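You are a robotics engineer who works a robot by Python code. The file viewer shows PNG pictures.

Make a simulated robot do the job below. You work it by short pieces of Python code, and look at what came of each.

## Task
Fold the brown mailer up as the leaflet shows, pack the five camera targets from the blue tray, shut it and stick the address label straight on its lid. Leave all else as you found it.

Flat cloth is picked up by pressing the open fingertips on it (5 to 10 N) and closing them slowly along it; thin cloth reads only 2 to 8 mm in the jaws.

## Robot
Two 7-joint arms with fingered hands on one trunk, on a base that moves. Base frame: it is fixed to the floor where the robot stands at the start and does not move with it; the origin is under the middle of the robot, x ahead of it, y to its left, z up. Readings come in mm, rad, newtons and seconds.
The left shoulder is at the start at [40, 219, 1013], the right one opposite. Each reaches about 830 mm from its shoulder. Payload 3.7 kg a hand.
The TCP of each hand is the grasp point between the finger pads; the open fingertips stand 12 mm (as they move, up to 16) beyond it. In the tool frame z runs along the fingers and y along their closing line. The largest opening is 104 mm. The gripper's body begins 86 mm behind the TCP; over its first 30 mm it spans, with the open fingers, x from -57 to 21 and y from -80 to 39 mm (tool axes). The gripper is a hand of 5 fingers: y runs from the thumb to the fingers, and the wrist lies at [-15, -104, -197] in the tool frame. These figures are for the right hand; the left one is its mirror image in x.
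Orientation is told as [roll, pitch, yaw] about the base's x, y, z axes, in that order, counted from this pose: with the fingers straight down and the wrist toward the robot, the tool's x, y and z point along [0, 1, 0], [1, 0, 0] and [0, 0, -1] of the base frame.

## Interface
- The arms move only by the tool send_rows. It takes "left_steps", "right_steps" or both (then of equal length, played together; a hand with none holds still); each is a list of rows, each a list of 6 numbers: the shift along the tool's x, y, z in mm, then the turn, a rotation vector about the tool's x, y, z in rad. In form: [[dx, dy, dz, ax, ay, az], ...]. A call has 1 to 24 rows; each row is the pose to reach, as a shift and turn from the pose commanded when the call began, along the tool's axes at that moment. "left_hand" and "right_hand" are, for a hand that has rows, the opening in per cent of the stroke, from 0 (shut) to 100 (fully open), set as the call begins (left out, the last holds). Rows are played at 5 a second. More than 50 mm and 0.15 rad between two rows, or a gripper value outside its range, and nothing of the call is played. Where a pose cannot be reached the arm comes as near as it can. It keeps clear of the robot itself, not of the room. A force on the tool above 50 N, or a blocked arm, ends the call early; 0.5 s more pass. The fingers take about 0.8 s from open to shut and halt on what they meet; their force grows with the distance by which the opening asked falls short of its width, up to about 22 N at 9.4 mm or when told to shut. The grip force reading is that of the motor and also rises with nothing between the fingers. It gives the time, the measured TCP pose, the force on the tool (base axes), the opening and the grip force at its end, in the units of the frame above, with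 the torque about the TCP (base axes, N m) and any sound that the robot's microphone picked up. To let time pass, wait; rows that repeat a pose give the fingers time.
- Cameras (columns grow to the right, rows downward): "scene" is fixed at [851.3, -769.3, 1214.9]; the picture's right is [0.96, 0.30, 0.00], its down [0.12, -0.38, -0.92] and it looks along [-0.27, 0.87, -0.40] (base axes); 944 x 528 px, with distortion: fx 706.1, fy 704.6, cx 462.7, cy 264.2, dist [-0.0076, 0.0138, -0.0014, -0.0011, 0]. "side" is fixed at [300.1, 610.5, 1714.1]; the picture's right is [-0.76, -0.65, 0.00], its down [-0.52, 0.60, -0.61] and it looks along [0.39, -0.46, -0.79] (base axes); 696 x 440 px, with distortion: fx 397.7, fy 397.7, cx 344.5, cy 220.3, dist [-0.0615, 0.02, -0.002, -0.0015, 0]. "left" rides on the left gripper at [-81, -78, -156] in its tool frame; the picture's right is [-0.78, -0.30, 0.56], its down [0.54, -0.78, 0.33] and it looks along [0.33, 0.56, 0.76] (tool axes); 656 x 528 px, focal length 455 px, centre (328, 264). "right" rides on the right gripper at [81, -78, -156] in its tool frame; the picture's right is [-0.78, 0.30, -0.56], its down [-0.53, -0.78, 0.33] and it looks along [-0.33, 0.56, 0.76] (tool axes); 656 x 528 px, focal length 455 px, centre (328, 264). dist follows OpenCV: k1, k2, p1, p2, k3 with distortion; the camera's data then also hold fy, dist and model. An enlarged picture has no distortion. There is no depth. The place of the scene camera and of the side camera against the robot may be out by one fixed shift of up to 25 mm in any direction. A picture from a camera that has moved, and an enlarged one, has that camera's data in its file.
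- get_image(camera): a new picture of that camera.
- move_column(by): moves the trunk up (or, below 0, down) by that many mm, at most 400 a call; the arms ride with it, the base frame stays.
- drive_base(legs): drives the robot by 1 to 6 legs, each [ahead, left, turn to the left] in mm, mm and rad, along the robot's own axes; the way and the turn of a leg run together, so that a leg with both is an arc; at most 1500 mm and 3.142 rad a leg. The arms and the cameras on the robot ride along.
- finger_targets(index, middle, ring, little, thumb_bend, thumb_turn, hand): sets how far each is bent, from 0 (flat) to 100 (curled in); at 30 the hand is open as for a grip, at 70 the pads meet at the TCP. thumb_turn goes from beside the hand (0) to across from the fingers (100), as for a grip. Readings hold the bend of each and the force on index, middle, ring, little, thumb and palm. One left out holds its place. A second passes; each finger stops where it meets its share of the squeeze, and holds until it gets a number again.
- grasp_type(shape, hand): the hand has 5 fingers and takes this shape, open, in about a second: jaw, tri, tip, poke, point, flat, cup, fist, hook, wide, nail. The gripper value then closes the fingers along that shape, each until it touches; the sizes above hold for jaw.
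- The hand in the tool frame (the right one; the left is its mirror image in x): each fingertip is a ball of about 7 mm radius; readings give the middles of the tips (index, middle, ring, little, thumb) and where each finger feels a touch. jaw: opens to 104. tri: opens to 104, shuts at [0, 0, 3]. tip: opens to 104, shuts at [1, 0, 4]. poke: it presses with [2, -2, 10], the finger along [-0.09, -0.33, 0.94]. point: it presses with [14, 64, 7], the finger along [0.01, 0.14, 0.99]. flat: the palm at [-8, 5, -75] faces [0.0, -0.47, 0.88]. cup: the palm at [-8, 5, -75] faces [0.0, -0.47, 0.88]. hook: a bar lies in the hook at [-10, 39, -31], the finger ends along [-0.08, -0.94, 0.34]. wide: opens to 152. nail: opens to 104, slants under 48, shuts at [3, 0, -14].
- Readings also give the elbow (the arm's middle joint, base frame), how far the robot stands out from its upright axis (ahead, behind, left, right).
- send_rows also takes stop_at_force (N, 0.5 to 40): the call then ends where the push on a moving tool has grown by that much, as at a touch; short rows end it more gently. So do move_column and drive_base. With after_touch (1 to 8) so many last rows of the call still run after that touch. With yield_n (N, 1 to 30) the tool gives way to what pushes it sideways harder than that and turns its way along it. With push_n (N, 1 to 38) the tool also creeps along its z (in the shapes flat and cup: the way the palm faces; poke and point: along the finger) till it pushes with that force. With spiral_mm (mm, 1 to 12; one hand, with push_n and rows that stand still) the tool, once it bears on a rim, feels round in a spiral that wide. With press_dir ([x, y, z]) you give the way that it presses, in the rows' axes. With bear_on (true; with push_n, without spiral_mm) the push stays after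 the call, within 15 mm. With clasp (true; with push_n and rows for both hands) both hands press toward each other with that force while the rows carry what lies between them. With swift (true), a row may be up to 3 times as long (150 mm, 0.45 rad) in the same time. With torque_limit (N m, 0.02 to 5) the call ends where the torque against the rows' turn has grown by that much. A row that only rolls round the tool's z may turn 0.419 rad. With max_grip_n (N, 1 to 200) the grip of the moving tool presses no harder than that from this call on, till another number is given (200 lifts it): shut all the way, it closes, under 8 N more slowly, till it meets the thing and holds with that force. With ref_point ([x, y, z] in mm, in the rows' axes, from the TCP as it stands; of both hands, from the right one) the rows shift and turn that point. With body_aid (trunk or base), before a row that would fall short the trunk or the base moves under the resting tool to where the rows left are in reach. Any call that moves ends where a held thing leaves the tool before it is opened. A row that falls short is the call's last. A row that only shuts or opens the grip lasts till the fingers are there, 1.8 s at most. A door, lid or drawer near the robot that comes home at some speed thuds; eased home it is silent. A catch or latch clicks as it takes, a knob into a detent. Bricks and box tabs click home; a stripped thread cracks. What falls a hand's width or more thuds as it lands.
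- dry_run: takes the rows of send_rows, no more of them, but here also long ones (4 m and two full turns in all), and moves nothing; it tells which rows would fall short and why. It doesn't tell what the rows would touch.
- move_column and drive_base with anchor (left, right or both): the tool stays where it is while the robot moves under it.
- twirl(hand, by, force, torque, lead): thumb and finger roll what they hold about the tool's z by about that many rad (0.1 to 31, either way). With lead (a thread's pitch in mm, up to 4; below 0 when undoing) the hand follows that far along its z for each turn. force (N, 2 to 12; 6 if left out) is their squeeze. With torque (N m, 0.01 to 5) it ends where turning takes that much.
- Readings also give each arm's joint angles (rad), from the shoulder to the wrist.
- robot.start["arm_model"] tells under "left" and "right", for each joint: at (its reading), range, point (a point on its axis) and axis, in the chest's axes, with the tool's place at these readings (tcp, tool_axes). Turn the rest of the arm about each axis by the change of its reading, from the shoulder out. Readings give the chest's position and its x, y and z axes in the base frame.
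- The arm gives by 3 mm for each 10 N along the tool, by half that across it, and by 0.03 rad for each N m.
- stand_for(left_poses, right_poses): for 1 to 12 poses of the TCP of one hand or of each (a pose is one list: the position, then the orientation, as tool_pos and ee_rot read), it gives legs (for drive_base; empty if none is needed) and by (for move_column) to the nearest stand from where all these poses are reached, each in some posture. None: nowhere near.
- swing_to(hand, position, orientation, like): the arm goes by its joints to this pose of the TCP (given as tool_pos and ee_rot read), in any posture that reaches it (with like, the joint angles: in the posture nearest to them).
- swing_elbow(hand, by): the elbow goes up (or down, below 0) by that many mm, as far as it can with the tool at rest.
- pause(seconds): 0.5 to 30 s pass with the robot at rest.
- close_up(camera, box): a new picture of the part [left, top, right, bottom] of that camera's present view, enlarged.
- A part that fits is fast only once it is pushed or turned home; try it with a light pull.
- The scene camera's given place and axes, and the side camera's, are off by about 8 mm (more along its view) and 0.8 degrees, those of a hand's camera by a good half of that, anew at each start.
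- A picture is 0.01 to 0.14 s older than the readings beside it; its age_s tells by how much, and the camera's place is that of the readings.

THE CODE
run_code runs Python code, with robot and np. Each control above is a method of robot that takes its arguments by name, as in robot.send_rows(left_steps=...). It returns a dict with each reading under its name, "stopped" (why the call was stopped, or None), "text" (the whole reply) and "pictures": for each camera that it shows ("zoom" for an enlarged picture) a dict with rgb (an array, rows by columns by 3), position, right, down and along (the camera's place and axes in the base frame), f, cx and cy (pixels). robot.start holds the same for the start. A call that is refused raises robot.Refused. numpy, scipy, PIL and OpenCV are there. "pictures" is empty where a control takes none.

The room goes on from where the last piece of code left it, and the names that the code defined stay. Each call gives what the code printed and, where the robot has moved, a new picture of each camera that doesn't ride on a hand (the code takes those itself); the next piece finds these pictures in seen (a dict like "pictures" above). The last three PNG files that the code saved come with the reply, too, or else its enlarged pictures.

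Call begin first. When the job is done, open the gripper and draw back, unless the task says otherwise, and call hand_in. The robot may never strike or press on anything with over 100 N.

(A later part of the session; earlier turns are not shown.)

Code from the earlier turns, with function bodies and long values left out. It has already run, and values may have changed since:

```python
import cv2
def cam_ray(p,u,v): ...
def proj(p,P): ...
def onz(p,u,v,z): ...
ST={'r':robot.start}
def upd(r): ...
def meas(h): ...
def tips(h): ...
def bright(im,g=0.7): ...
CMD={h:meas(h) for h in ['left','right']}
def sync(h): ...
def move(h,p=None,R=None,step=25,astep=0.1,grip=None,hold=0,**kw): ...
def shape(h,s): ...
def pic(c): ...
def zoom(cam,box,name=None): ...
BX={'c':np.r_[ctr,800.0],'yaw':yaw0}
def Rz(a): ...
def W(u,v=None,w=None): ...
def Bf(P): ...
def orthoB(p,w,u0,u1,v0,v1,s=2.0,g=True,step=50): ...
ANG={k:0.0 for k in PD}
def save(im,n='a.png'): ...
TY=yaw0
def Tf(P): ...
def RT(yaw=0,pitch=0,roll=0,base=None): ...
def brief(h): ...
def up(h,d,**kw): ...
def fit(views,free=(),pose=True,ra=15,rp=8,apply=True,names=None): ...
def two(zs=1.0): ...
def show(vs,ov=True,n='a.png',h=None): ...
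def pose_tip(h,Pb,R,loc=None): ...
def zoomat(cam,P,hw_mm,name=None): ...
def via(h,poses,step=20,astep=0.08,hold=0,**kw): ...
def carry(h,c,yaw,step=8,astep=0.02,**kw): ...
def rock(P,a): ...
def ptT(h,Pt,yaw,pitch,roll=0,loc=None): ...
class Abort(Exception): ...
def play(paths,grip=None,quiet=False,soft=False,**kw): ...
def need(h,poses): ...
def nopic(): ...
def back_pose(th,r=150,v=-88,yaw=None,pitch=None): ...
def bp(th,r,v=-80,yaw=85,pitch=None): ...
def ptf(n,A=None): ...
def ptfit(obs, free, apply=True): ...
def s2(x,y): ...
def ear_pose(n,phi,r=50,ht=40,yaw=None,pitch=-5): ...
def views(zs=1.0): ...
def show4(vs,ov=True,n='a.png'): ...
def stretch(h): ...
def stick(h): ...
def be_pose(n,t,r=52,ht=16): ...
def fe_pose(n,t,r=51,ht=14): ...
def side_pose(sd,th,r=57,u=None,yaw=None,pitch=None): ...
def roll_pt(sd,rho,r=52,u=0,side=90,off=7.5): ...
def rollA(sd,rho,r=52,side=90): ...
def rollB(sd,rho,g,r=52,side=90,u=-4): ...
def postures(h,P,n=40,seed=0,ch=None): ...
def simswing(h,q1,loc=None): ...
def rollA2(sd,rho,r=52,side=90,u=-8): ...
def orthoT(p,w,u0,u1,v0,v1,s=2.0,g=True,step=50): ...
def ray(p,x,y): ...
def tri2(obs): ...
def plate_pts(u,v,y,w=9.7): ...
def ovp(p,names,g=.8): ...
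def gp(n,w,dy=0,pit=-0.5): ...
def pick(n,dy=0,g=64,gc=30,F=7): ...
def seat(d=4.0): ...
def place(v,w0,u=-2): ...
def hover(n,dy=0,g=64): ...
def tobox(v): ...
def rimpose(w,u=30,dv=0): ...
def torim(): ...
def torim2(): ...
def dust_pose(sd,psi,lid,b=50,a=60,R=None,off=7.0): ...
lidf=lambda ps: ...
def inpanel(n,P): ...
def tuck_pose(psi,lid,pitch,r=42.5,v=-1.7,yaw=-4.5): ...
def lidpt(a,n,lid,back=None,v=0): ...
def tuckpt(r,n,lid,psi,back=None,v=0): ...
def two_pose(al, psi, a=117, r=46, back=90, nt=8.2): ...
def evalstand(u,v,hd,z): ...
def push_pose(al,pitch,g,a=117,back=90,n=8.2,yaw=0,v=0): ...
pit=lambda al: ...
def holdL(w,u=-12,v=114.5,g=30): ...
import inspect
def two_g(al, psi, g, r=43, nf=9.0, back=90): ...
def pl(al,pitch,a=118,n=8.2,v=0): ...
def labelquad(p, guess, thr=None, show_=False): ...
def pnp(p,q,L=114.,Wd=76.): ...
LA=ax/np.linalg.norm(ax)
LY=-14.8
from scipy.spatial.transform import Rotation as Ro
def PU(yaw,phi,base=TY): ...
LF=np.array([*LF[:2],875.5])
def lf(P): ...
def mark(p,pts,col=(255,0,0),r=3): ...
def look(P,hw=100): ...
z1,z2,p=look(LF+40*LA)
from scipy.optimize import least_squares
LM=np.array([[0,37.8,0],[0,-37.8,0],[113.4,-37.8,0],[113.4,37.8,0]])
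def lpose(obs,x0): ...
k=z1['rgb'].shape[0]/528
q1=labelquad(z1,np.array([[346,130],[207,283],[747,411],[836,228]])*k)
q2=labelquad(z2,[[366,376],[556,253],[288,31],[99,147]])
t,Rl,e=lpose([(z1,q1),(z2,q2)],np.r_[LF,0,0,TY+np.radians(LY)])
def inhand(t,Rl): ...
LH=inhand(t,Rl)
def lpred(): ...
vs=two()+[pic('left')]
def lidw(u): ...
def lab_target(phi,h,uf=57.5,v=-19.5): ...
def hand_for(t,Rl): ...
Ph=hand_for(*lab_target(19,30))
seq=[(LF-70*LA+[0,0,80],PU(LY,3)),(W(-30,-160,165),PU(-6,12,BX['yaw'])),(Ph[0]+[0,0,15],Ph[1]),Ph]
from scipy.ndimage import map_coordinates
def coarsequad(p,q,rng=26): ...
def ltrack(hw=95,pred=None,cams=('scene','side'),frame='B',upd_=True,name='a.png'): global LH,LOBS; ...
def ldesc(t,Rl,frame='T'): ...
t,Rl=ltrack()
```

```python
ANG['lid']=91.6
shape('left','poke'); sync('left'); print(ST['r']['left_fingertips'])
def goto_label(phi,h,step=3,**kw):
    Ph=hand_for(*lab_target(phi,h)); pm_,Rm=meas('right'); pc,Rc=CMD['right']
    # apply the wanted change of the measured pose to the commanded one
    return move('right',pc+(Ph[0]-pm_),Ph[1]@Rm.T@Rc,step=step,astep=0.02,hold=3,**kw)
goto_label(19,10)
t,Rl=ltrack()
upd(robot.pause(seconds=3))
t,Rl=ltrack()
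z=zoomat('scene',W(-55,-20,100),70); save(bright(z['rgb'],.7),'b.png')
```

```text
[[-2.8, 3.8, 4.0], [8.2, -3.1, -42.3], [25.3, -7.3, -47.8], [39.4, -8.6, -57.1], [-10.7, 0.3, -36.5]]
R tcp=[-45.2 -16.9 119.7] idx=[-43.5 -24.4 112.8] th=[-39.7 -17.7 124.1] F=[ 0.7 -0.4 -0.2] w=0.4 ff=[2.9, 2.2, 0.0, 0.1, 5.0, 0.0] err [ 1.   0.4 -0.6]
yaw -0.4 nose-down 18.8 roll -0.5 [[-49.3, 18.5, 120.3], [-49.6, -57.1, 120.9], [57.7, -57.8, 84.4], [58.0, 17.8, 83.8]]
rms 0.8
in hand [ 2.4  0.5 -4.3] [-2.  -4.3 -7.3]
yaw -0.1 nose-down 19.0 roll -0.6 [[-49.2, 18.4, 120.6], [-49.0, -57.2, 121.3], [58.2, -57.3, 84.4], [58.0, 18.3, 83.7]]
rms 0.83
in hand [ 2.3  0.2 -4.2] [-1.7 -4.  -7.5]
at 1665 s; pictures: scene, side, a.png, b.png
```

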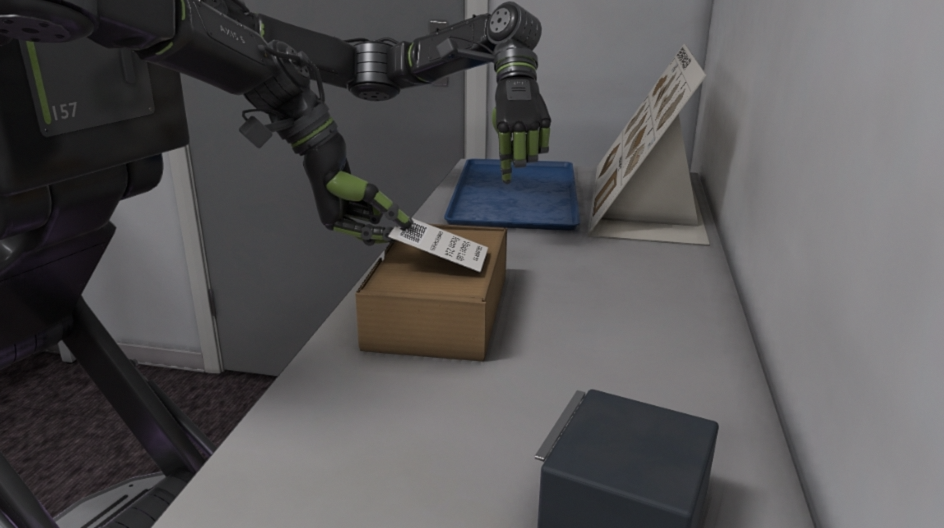

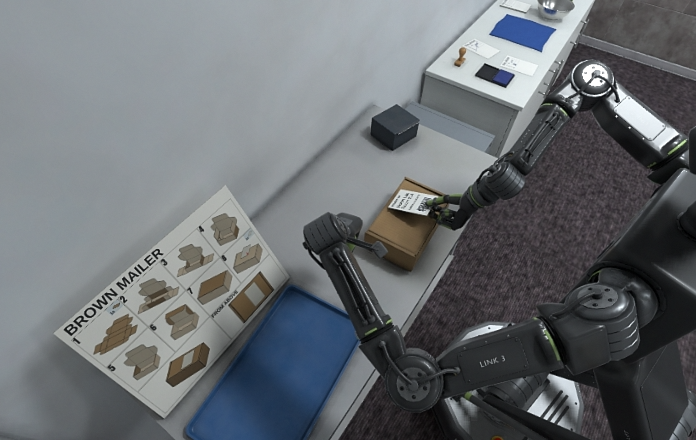

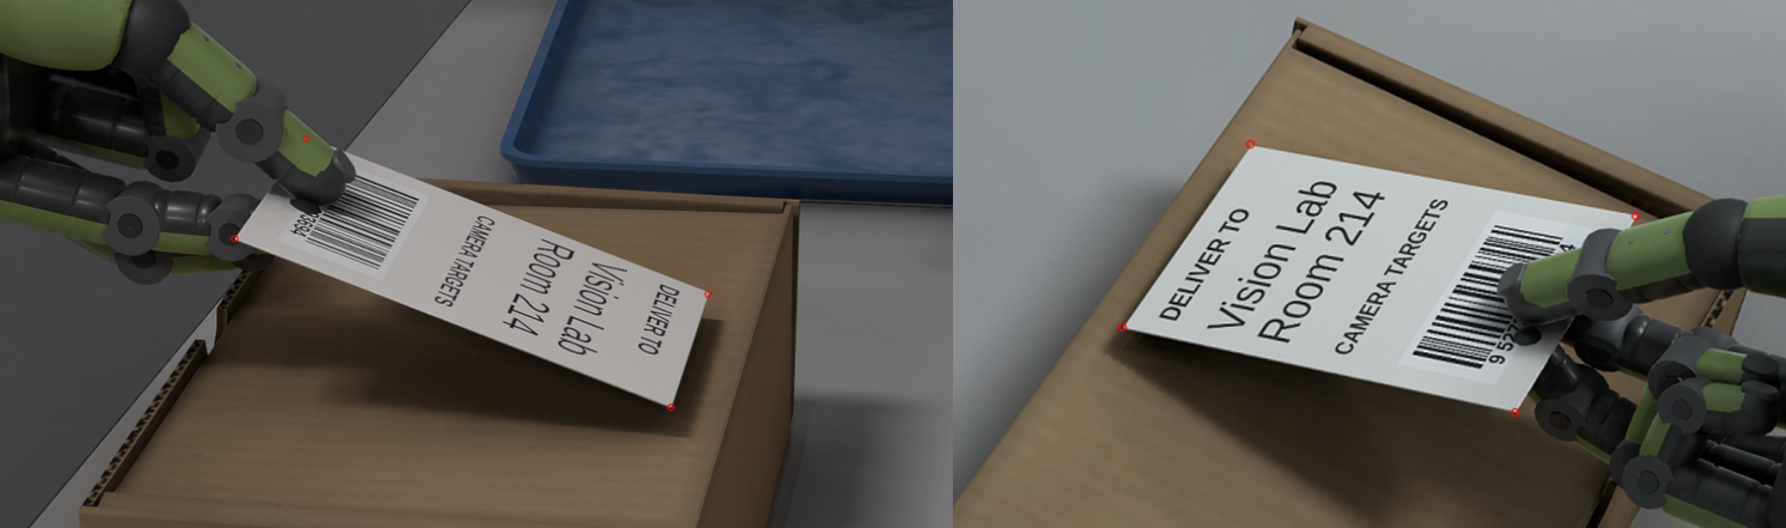

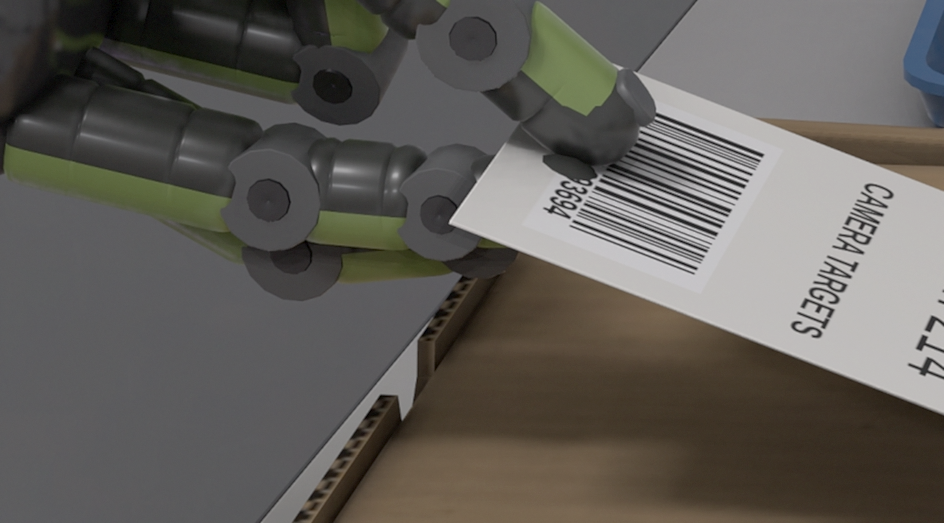

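```python
def onv(p,x,y,v):
    o,d=cam_ray(p,x,y); a=Bf(o); b=Bf(o+d)-a; return (a+b*(v-a[1])/b[1]).round(1)
print('middle PIP low',onv(z,290,300,-14),'DIP low',onv(z,478,278,-14),'index PIP low',onv(z,270,252,-31))
RL=RT(-88,0); locL=np.array([-2.8,3.8,4.0])
def lp(u,v,w): return pose_tip('left',[u,v,w],RL,loc=locL)
seq=[lp(50,120,140),lp(50,-19.5,125),lp(50,-19.5,108)]
need('left',seq); via('left',seq,step=20,hold=2)
goto_label(18,1.0,step=2)
p=pic('left'); t,Rl=ltrack()
save(mark(p,t+LM@Rl.T),'b.png')
```

```text
middle PIP low [-85.8 -14.   89.9] DIP low [-56.4 -14.   95.3] index PIP low [-83.3 -31.  104.4]
L tcp=[ 53.4 -13.8 113.9] idx=[ 52.3 -14.4 111.1] th=[ 48.3 -11.1 155. ] F=[-0.9  0.2  0.3] w=0.0 ff=[0.0, 0.1, 0.0, 0.0, 0.0, 0.0] err [0.8 1.8 1.9]
R tcp=[-44.6 -16.2 110.6] idx=[-42.8 -23.8 104.4] th=[-38.4 -15.9 115.5] F=[-0.9 -0.7  0.1] w=0.4 ff=[2.7, 2.3, 0.0, 0.0, 5.0, 0.1] err [2.8 1.6 0.8]
yaw -1.0 nose-down 18.7 roll -0.1 [[-49.7, 18.5, 111.5], [-51.0, -57.1, 111.6], [56.4, -58.9, 75.2], [57.7, 16.7, 75.1]]
rms 2.48
in hand [ 3.   0.9 -5.8] [-2.8 -3.5 -7.1]
at 1670 s; pictures: scene, side, a.png, b.png
```

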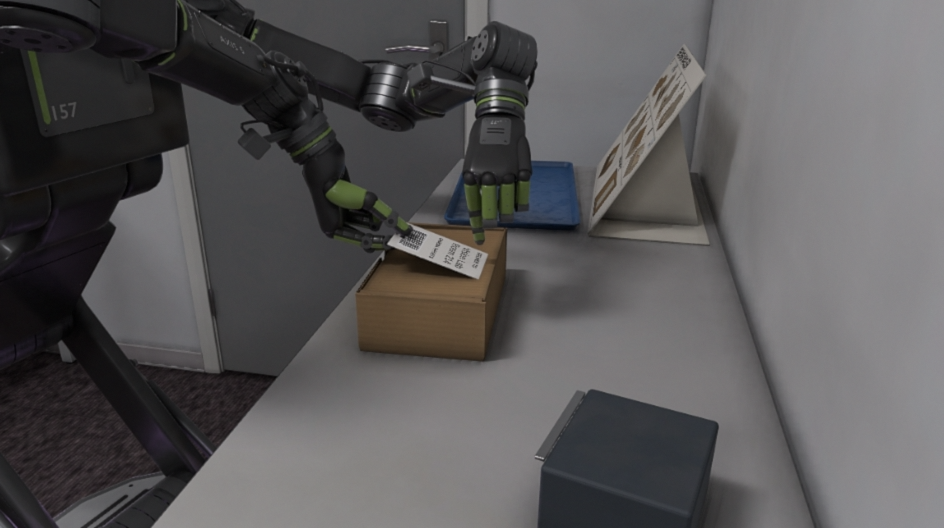

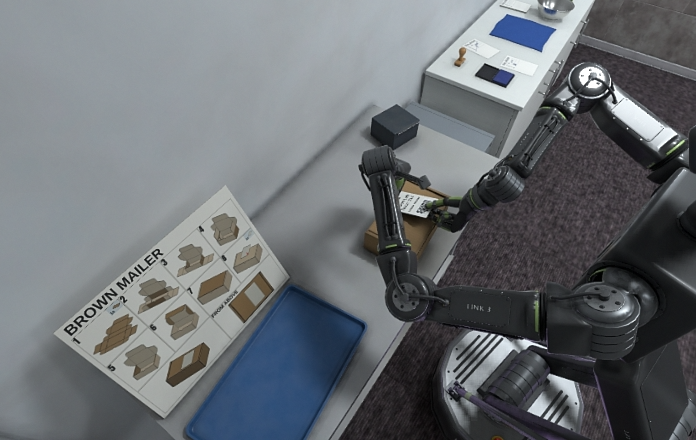

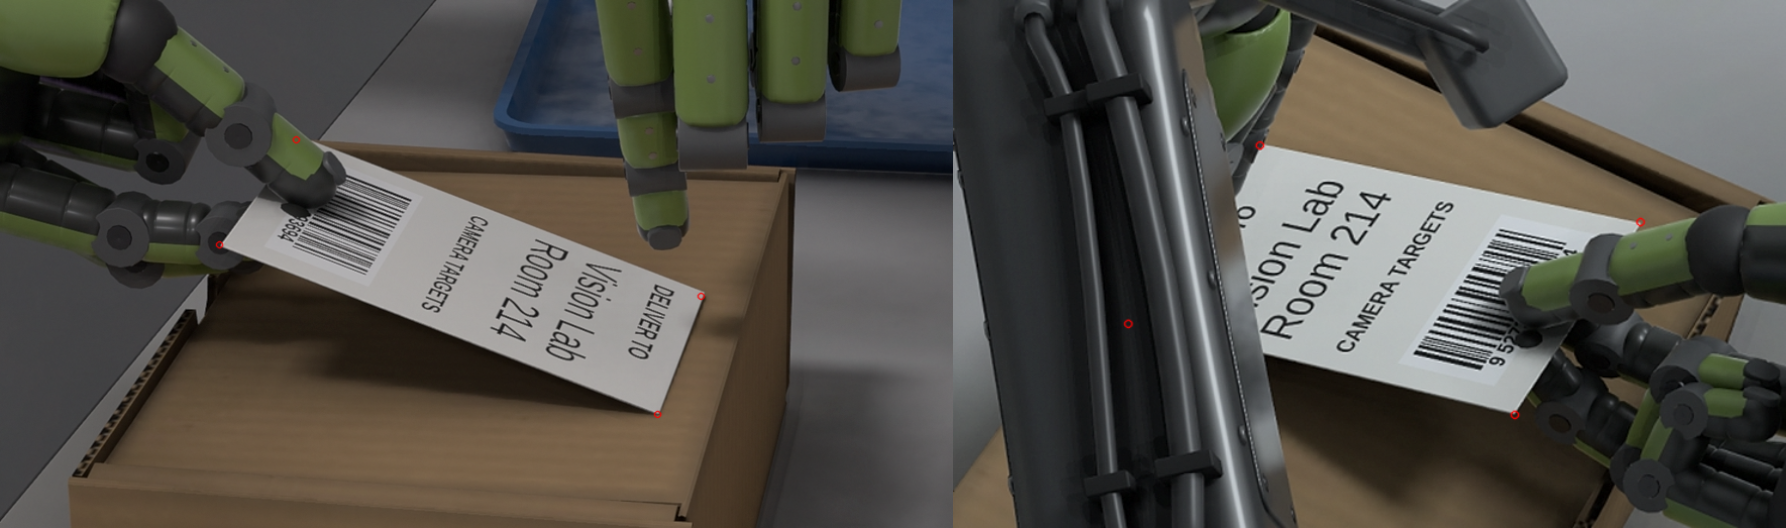

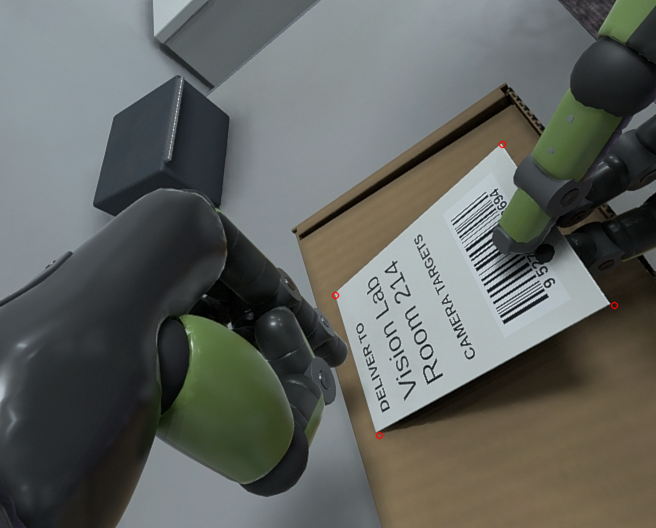

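```python
zl=zoom('left',[270,60,656,528]); zs=zoomat('scene',W(30,0,74),150)
q=labelquad(p,coarsequad(p,proj(p,t+LM@Rl.T),10))
for nm,v,qq in (('left',p,q),('scene',*LOBS[0])):
    a=Bf(onz(v,*qq[2],875.)); b=Bf(onz(v,*qq[3],875.)); print(nm,a.round(1),b.round(1),'yaw',np.degrees(np.arctan2(a[0]-b[0],b[1]-a[1])).round(2))
def edgeline(v,u0,v0,v1,w,du=4,n=60):
    g=cv2.GaussianBlur(v['rgb'].astype(np.float32),(0,0),0.8); us=np.arange(u0-du,u0+du,.1); out=[]
    for vv in np.linspace(v0,v1,n):
        P=proj(v,W(np.c_[us,np.full_like(us,vv),np.full_like(us,w)]))
        if not(0<P[:,0].min() and P[:,0].max()<g.shape[1]-1 and 0<P[:,1].min() and P[:,1].max()<g.shape[0]-1): continue
        c=np.stack([map_coordinates(g[...,k],[P[:,1],P[:,0]],order=1) for k in range(3)],1); d=np.linalg.norm(np.gradient(cv2.GaussianBlur(c,(1,7),0),axis=0),axis=1); out.append((vv,us[d.argmax()]))
    out=np.array(out,np.float32); vx,vy,x0,y0=cv2.fitLine(out,cv2.DIST_WELSCH,0.5,.01,.01).ravel()
    return round(float(y0+(-19.5-x0)*vy/vx),1),round(float(-np.degrees(np.arctan(vy/vx))),2),len(out)
print('back edge left cam',edgeline(p,72.5,-100,60,74.),'scene',edgeline(zs,71.5,-100,100,74.5))
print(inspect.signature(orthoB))
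save(np.hstack([orthoB(v,74.5,-90,90,-125,125,3,20) for v in (p,zs)]),'a.png')
```

```text
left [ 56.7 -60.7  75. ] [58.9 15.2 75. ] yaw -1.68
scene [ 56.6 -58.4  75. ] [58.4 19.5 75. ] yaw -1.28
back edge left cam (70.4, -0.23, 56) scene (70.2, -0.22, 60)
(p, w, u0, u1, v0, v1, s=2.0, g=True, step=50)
at 1670 s; pictures: a.png
```

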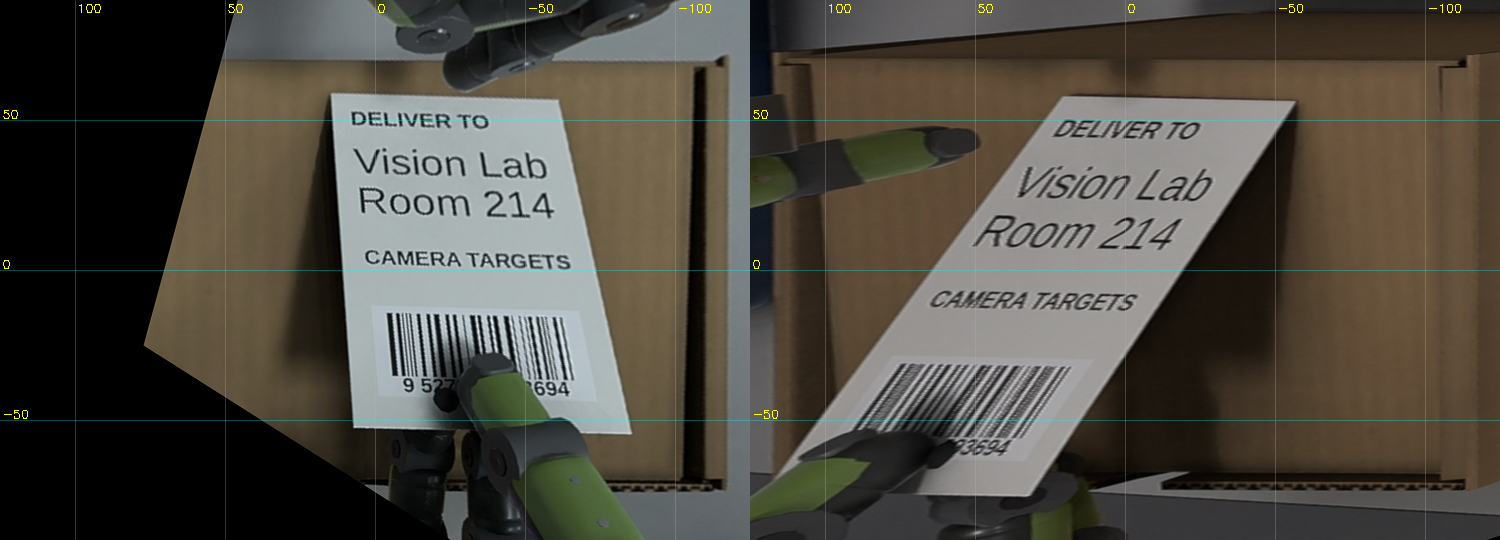

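```python
def faredge():
    global p,zs
    p=pic('left'); zs=zoomat('scene',W(10,-10,85),130); t,Rl=lpred(); P=t+LM@Rl.T; obs=[]
    for v,rg in ((p,10),(zs,22)):
        q=labelquad(v,labelquad(v,coarsequad(v,proj(v,P),rg))); obs.append((v,q))
    t,Rl,e=lpose(obs,np.r_[t,Ro.from_matrix(Rl).as_rotvec()]); ldesc(t,Rl,'B'); print('rms',round(e,2))
    zf=(t+LM@Rl.T)[2:,2].mean()
    for nm,(v,qq) in zip(('left','scene'),obs):
        a=Bf(onz(v,*qq[2],zf)); b=Bf(onz(v,*qq[3],zf)); print(nm,a.round(1),b.round(1),'yaw',np.degrees(np.arctan2(a[0]-b[0],b[1]-a[1])).round(2))
    save(np.hstack([cv2.resize(mark(v,t+LM@Rl.T),(int(v['rgb'].shape[1]*528/v['rgb'].shape[0]),528)) for v,q in obs]),'a.png')
    return t,Rl
up('right',2,step=1,quiet=True)
c0=W(57.5,-20,75); pc,Rc=CMD['right']; D=Rz(np.radians(1.3))
move('right',c0+D@(pc-c0),D@Rc,step=1,astep=0.01,hold=3)
t,Rl=faredge()
```

```text
R tcp=[-46.2 -20.7 110.5] idx=[-44.2 -29.5 104. ] th=[-40.5 -22.  115.3] F=[0.3 1.1 0.1] w=0.4 ff=[2.5, 2.3, 0.1, 0.0, 4.9, 0.0] err [ 1.2 -0.5 -1.3]
yaw 1.5 nose-down 18.6 roll 0.9 [[-51.1, 14.4, 113.2], [-49.6, -61.2, 112.1], [57.9, -58.4, 76.0], [56.3, 17.1, 77.1]]
rms 0.89
left [ 57.  -58.1  76.6] [56.2 17.  76.6] yaw 0.61
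scene [ 58.  -59.6  76.6] [56.2 19.7 76.6] yaw 1.33
at 1672 s; pictures: scene, side, a.png
```

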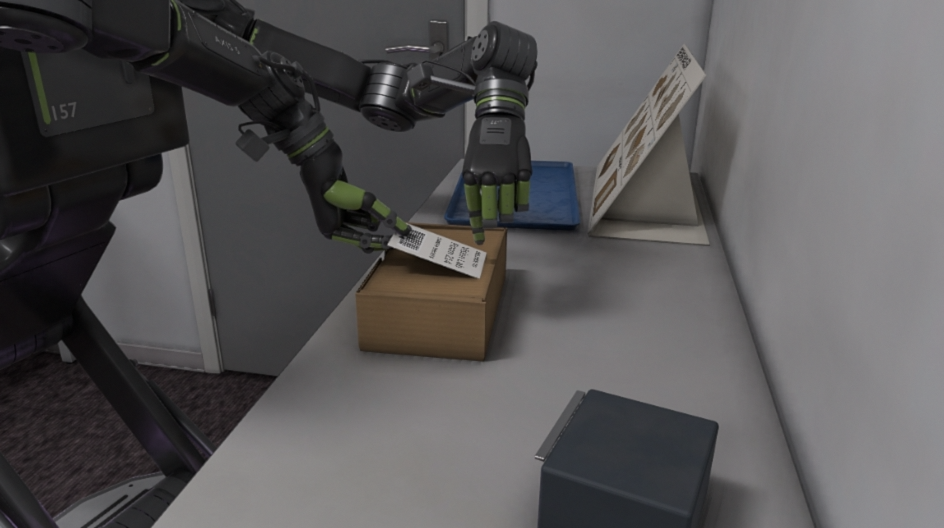

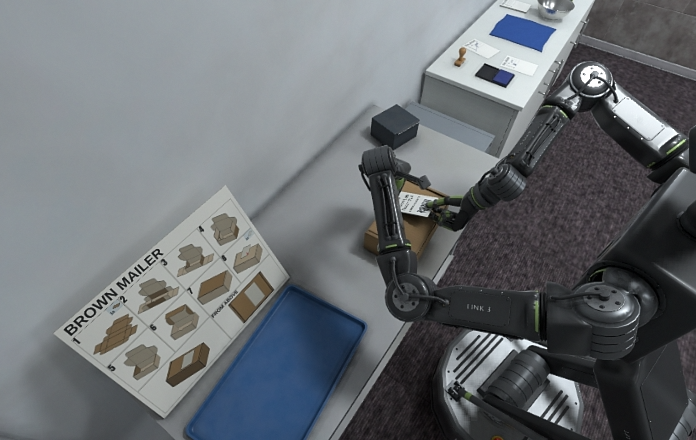

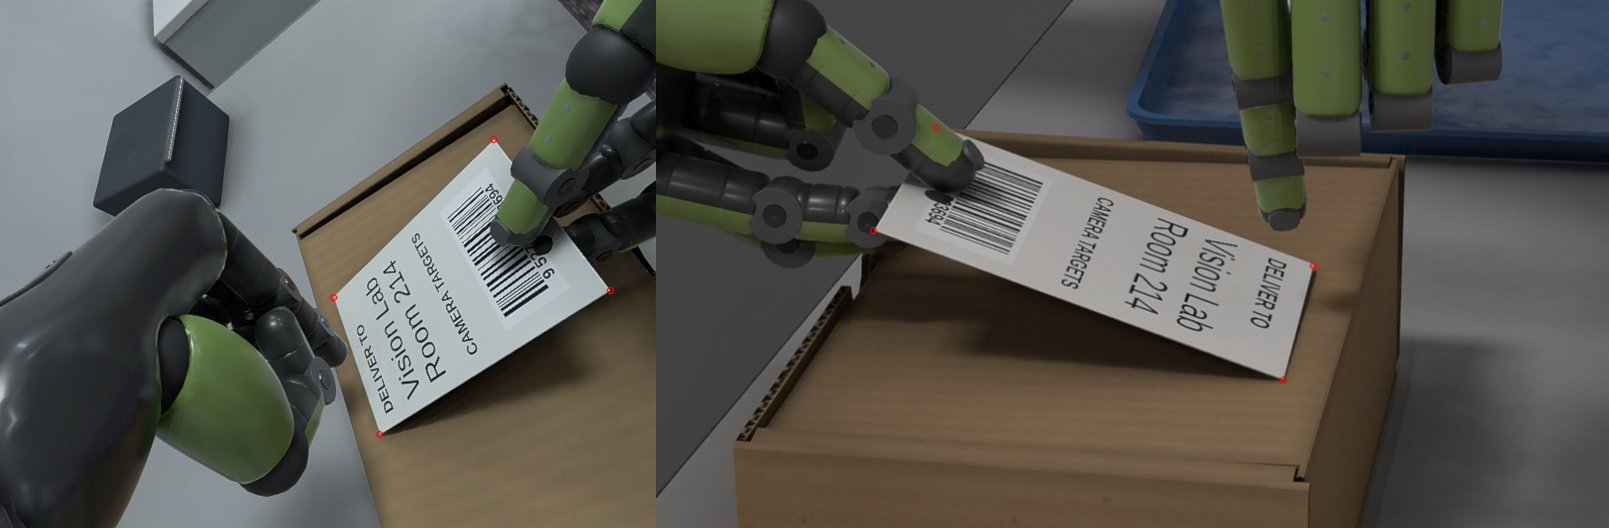

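```python
c0=W(57.5,-20,75); pc,Rc=CMD['right']; D=Rz(np.radians(-0.6))
move('right',c0+D@(pc-c0)+[0,0,-1.5],D@Rc,step=1,astep=0.01,hold=3)
t,Rl=faredge()
```

```text
R tcp=[-44.5 -19.3 110.8] idx=[-42.6 -28.2 104.3] th=[-38.8 -20.7 115.6] F=[ 0.  -0.5  0.5] w=0.4 ff=[2.5, 2.3, 0.1, 0.0, 4.8, 0.0] err [ 2.9 -0.2  0.5]
yaw 1.0 nose-down 18.7 roll 1.0 [[-49.8, 15.6, 113.3], [-48.9, -60.0, 112.0], [58.5, -58.1, 75.7], [57.6, 17.5, 77.0]]
rms 0.66
left [ 57.5 -58.   76.4] [57.6 17.2 76.4] yaw -0.03
scene [ 58.6 -59.3  76.4] [57.5 19.9 76.4] yaw 0.75
at 1673 s; pictures: scene, side, a.png
```

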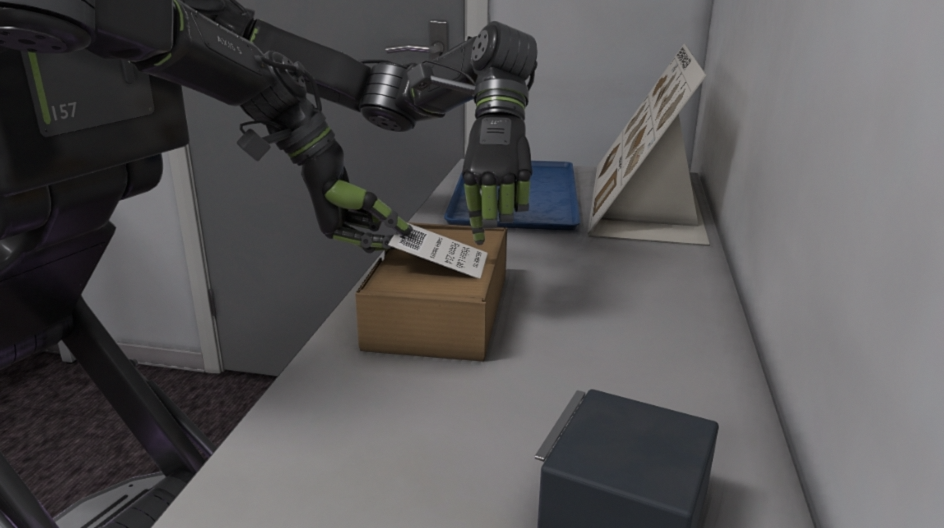

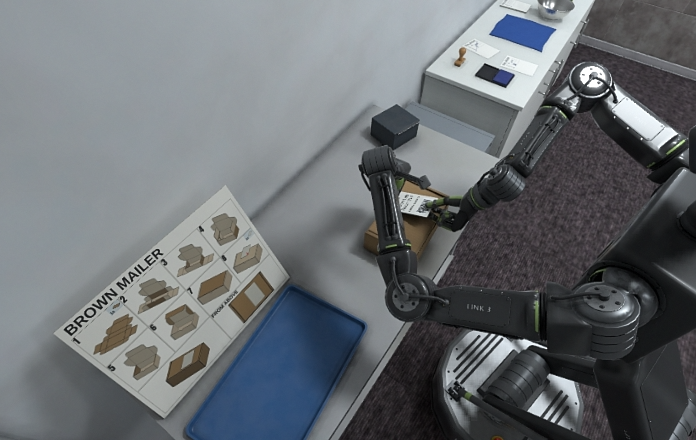

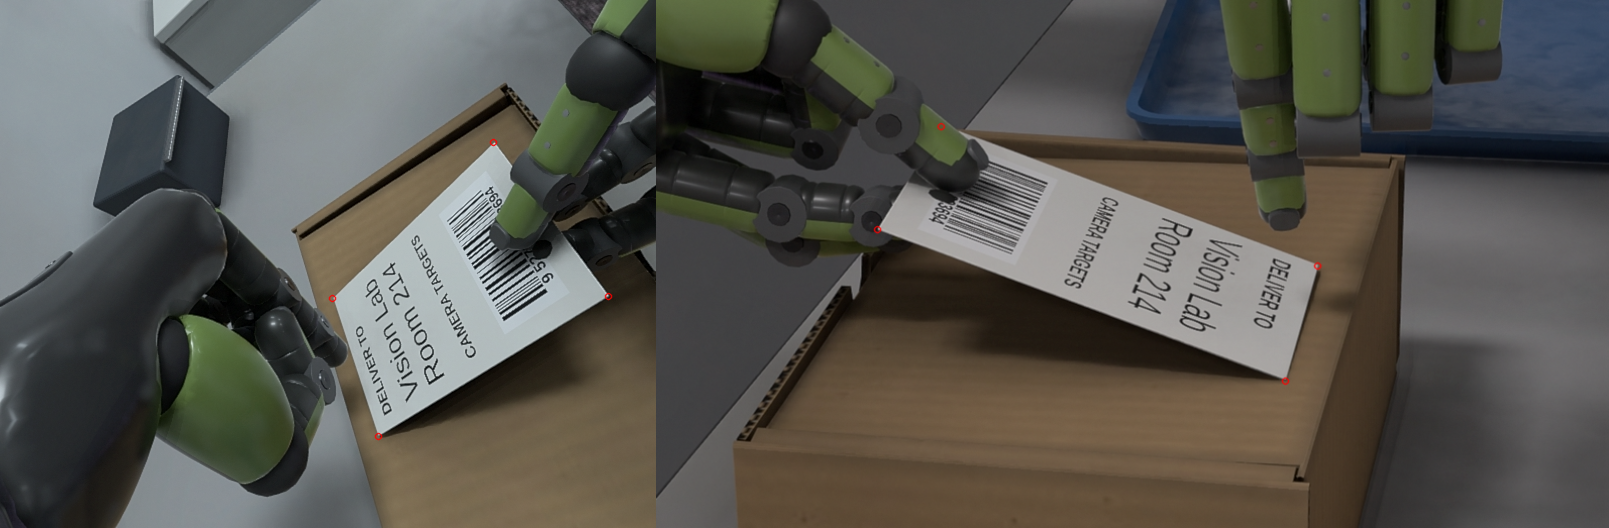

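```python
d=W(51.5,-20,90)-tips('left')[0]
move('left',CMD['left'][0]+d,step=5,hold=3)
d=W(51.5,-20,87)-tips('left')[0]
move('left',CMD['left'][0]+d,step=1,hold=2)
for i in range(12):
    up('left',-1.0,step=1,hold=1,quiet=True)
    f=ST['r']['left_finger forces'][0]; print(Bf(tips('left')[0]).round(1),f)
    if f>1.5: break
print(brief('left')); print(brief('right'))
t,Rl=faredge()
```

```text
L tcp=[ 52.2 -20.   91.6] idx=[ 51.1 -20.6  88.8] th=[ 47.  -17.3 132.7] F=[ 0.2 -0.3 -0.2] w=0.0 ff=[0.2, 0.0, 0.0, 0.0, 0.0, 0.1] err [0.2 0.9 0.7]
L tcp=[ 52.9 -19.   89.6] idx=[ 51.8 -19.6  86.8] th=[ 47.8 -16.2 130.7] F=[-0.1 -1.4  3.5] w=0.0 ff=[3.4, 0.0, 0.1, 0.0, 0.0, 0.0] err [0.5 1.3 0.5]
[ 51.8 -19.5  86.8] 3.4
L tcp=[ 52.9 -18.9  89.6] idx=[ 51.8 -19.5  86.8] th=[ 47.8 -16.1 130.7] F=[ 0.9 -1.6  3.6] w=0.0 ff=[3.4, 0.0, 0.0, 0.0, 0.0, 0.1]
R tcp=[-44.5 -19.3 110.7] idx=[-42.  -27.9 104.2] th=[-38.8 -20.7 115.5] F=[-0.3  0.4 -0.1] w=0.4 ff=[2.5, 2.9, 0.0, 0.0, 4.8, 0.1]
yaw 0.8 nose-down 18.9 roll -0.2 [[-50.4, 15.8, 112.4], [-49.3, -59.8, 112.7], [58.0, -58.3, 76.0], [56.9, 17.3, 75.7]]
rms 1.24
left [ 55.4 -59.2  75.8] [57.3 17.6 75.8] yaw -1.44
scene [ 58.2 -58.3  75.8] [57.  17.7 75.8] yaw 0.9
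at 1677 s; pictures: scene, side, a.png
```

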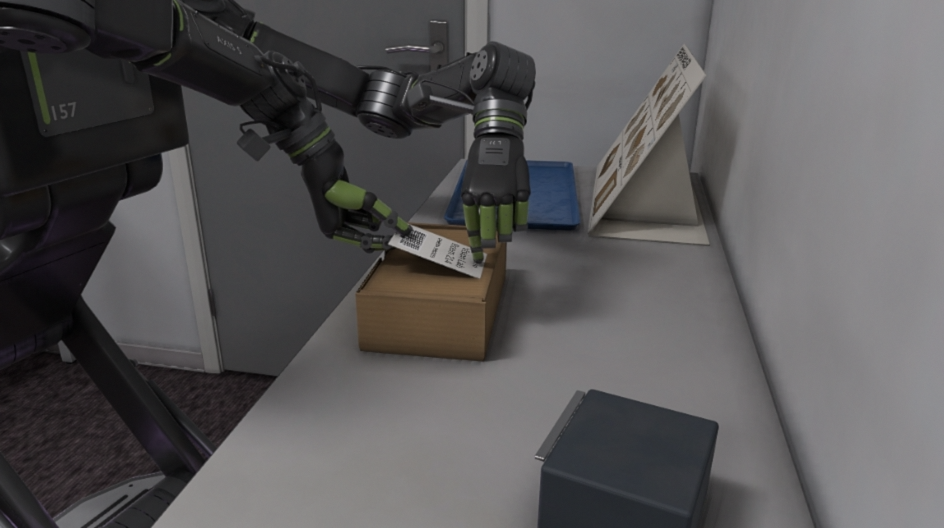

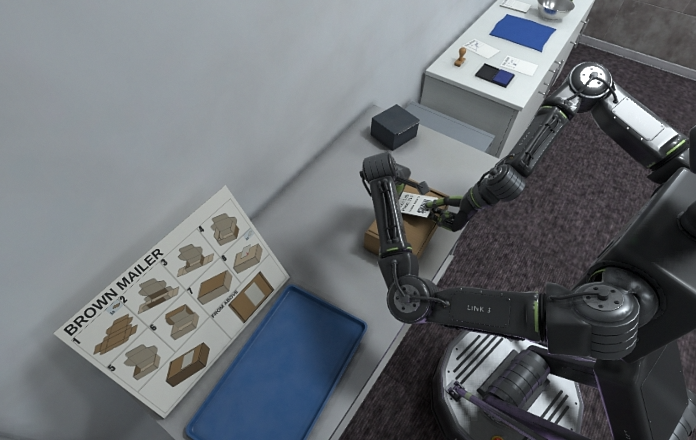

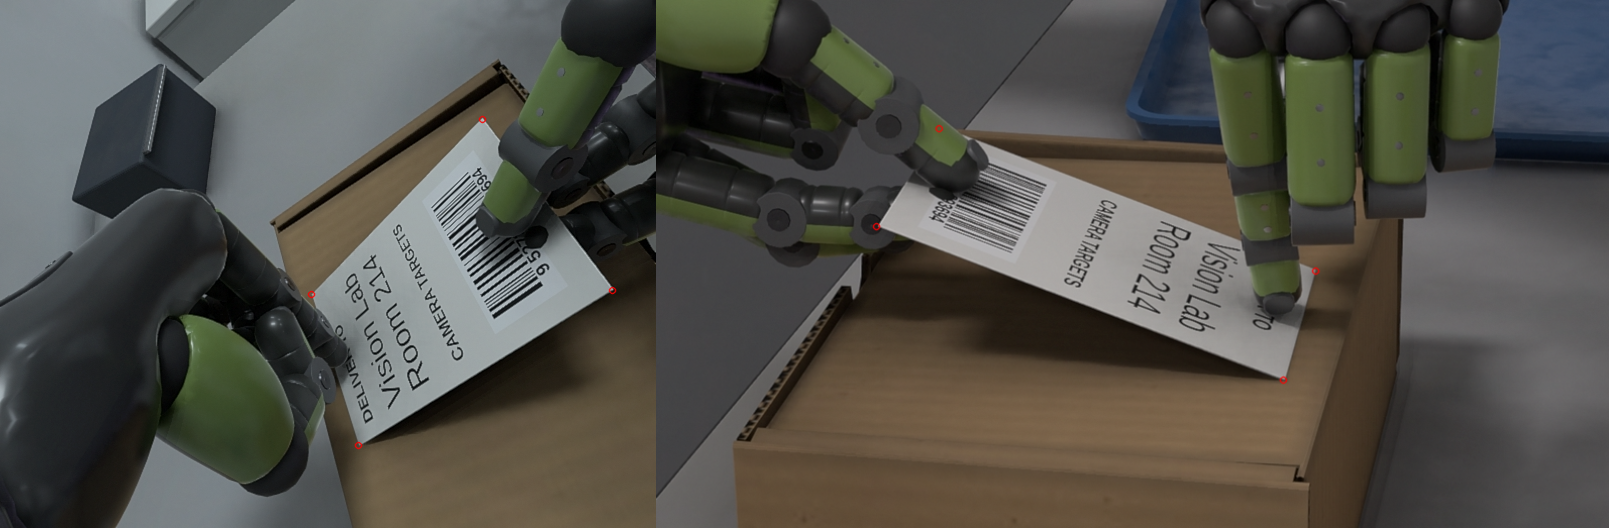

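```python
move('right',grip=11,hold=4,soft=True)
print(brief('left')); print(Bf(tips('right')).round(1))
t,Rl=faredge()
```

```text
R tcp=[-44.5 -19.4 110.8] idx=[-44.9 -26.   96.4] th=[-36.6 -20.3 121.9] F=[ 0.1  0.4 -0.7] w=11.1 ff=[0.0, 0.2, 0.0, 0.0, 0.0, 0.0] err [ 2.9 -0.3  0.5]
L tcp=[ 52.1 -18.   89. ] idx=[ 49.9 -17.6  85.9] th=[ 46.9 -15.3 130.1] F=[ 0.7 -0.4  1.3] w=0.0 ff=[1.6, 0.0, 0.1, 0.2, 0.1, 0.0]
[[-44.9 -26.   96.4]
 [-46.5  -8.9  96.5]
 [-93.    1.3 141.4]
 [-98.7  12.9 146.3]
 [-36.6 -20.3 121.9]]
yaw 0.6 nose-down 15.2 roll 0.3 [[-52.5, 16.0, 105.7], [-51.8, -59.6, 105.4], [57.6, -58.5, 75.6], [56.9, 17.1, 75.9]]
rms 0.76
left [ 53.7 -58.9  75.7] [56.6 17.3 75.7] yaw -2.2
scene [ 58.  -58.   75.7] [57.1 18.  75.7] yaw 0.71
at 1679 s; pictures: scene, side, a.png
```

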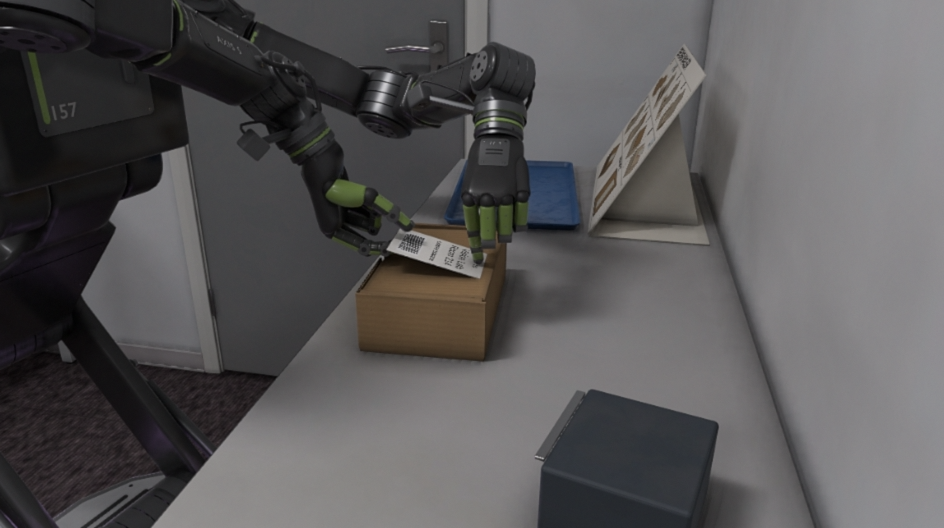

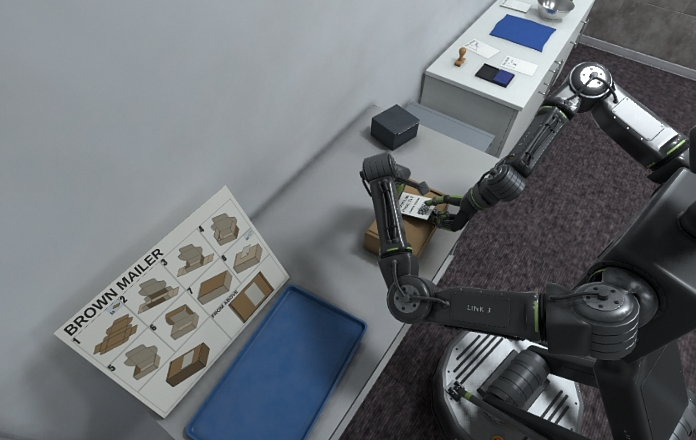

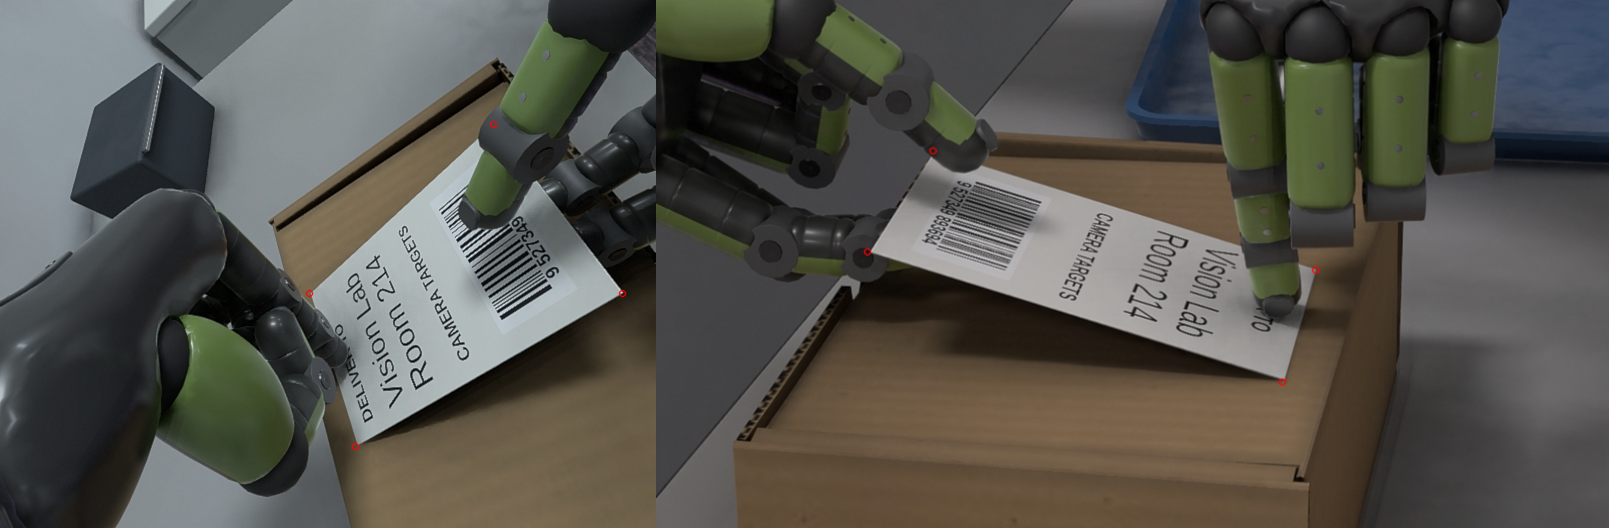

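```python
up('left',-0.8,step=1,hold=1)
pl_,Rl_=CMD['left']; pr_,Rr_=CMD['right']; ub=Rz(BX['yaw'])@[1,0,0]
n=14
L=[(pl_+[0,0,-1.6*min(1,(i+1)/8)],Rl_) for i in range(n)]; Rr=[(pr_-ub*2.0*(i+1),Rr_) for i in range(n)]
play({'left':L+L[-1:]*2,'right':Rr+Rr[-1:]*2},soft=True)
p=pic('left'); zs=zoomat('scene',W(10,-10,85),130); show([p,zs],ov=False,h=528)
```

```text
L tcp=[ 52.  -18.7  89.1] idx=[ 49.7 -17.9  85.5] th=[ 45.2 -14.7 130.7] F=[ 0.6 -0.5  3.3] w=0.0 ff=[3.0, 0.0, 0.0, 0.0, 0.0, 0.1] err [-0.4  1.5  1.8]
L tcp=[ 51.3 -18.7  86.2] idx=[ 50.  -20.   83.5] th=[ 45.4 -15.4 127.5] F=[-0.1 -0.1  2.1] w=0.0 ff=[1.9, 0.0, 0.1, 0.0, 0.1, 0.0] err [-1.1  1.5  0.5]
R tcp=[-73.2 -18.5 110.4] idx=[-73.6 -25.   96. ] th=[-65.3 -19.3 121.5] F=[-0.5  0.4 -0.8] w=11.1 ff=[0.1, 0.0, 0.0, 0.0, 0.0, 0.0] err [2.2 0.6 0.1]
at 1683 s; pictures: scene, side, a.png
```

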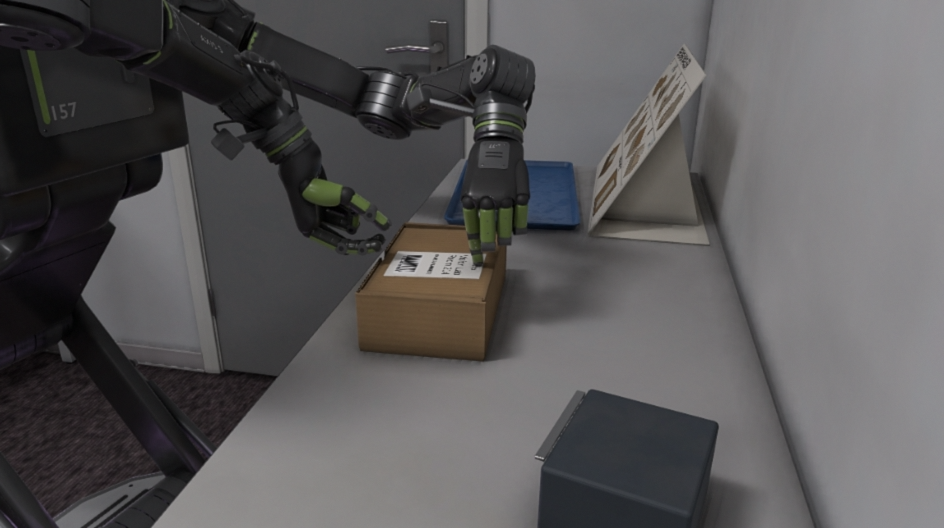

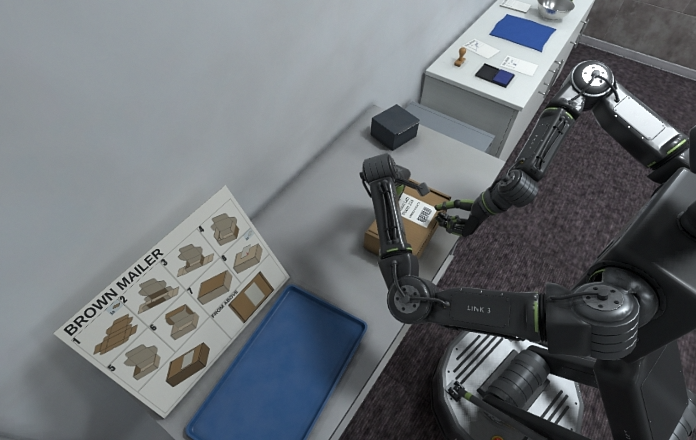

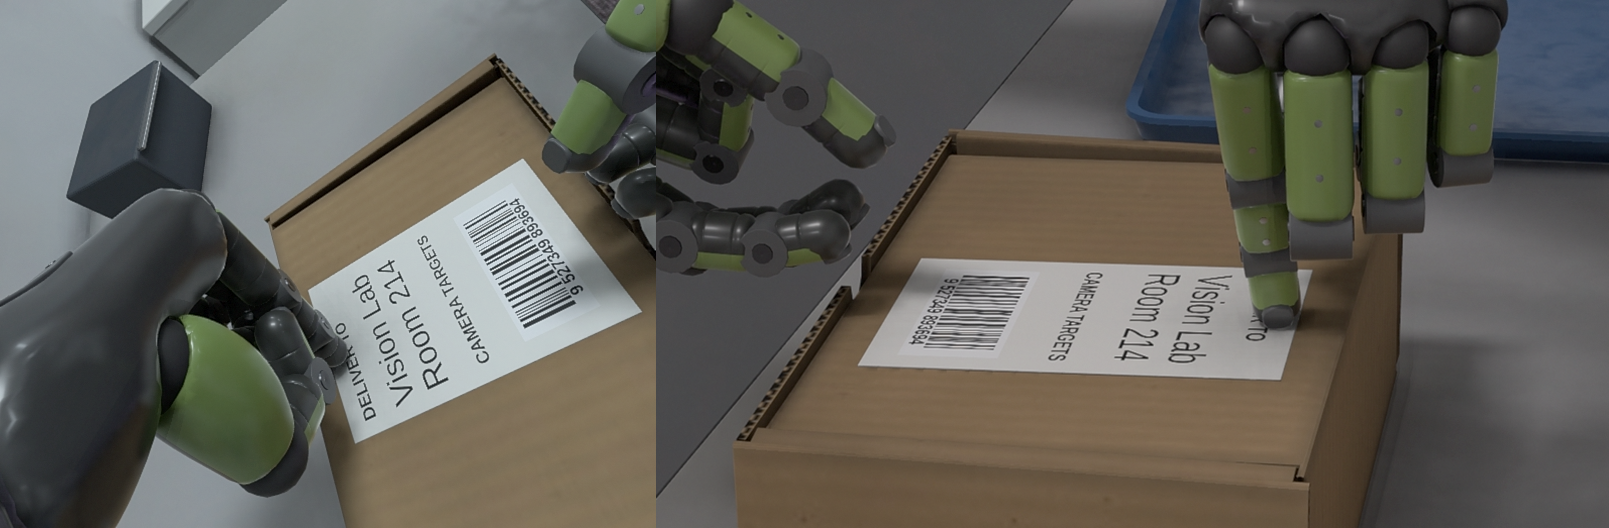

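```python
pr_,Rr_=CMD['right']
via('right',[(pr_-ub*25+[0,0,12],Rr_),(W(-90,-200,170),PU(-8,15,BX['yaw']))],step=15,astep=0.06)
up('left',6,step=1.5,quiet=True); up('left',30,step=10)
def flatlabel(cams,name='a.png'):
    Rl=Rz(BX['yaw'])@Ro.from_euler('y',-1.6,degrees=True).as_matrix(); t=W(-56,-20.5,lidw(-56)+0.5); P=t+LM@Rl.T; ims=[]
    for v in cams:
        q=labelquad(v,labelquad(v,coarsequad(v,proj(v,P),14)))
        X=np.array([Bf(onz(v,*q[i],P[i,2])) for i in range(4)])
        yl=np.degrees(np.arctan2(*(X[2]+X[3]-X[0]-X[1])[[1,0]])); ys=np.degrees(np.arctan2((X[1]+X[2]-X[0]-X[3])[0],(X[0]+X[3]-X[1]-X[2])[1]))
        print(X[:,:2].round(1).tolist(),'centre',X.mean(0)[:2].round(1),'yaw long/short',round(yl,2),round(ys,2))
        ims.append(orthoB(v,73.5,-90,90,-125,125,2.6,50))
    save(np.hstack(ims),name)
vs=two()+[pic('left')]; fit(vs,free=('lid',),ra=2,rp=2)
flatlabel([pic('left'),zoomat('scene',W(0,0,74),170)])
```

```text
R tcp=[ -88.5 -199.4  172. ] idx=[ -88.4 -208.   158.7] th=[ -81.9 -199.6  184. ] F=[-0.2 -0.2  0.4] w=11.1 ff=[0.0, 0.1, 0.1, 0.0, 0.0, 0.0] err [1.5 0.6 2. ]
L tcp=[ 52.8 -16.9 120.3] idx=[ 51.4 -18.5 117.9] th=[ 46.9 -13.6 161.6] F=[ 0.3 -0.9  0. ] w=0.0 ff=[0.1, 0.0, 0.0, 0.0, 0.1, 0.0] err [ 0.4  3.4 -1.4]
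pose [-23.3  11.8   0. ] 3.8 {'front': 87.4, 'back': 90.4, 'lid': 91.6, 'tuck': 90.0, 'feL': 87.0, 'beL': 94.0, 'dustL': 88.0, 'sideL': 90.0, 'stripL': 90.0, 'inL': 90.0, 'feR': 86.9, 'beR': 87.0, 'dustR': 88.0, 'sideR': 90.0, 'stripR': 90.0, 'inR': 90.0} score 368
[[-57.4, 17.0], [-57.3, -59.2], [57.1, -59.2], [56.9, 17.3]] centre [ -0.2 -21. ] yaw long/short 0.09 0.11
[[-56.2, 20.6], [-55.9, -55.3], [57.6, -54.0], [57.3, 21.9]] centre [  0.7 -16.7] yaw long/short 0.68 0.21
at 1689 s; pictures: scene, side, a.png
```

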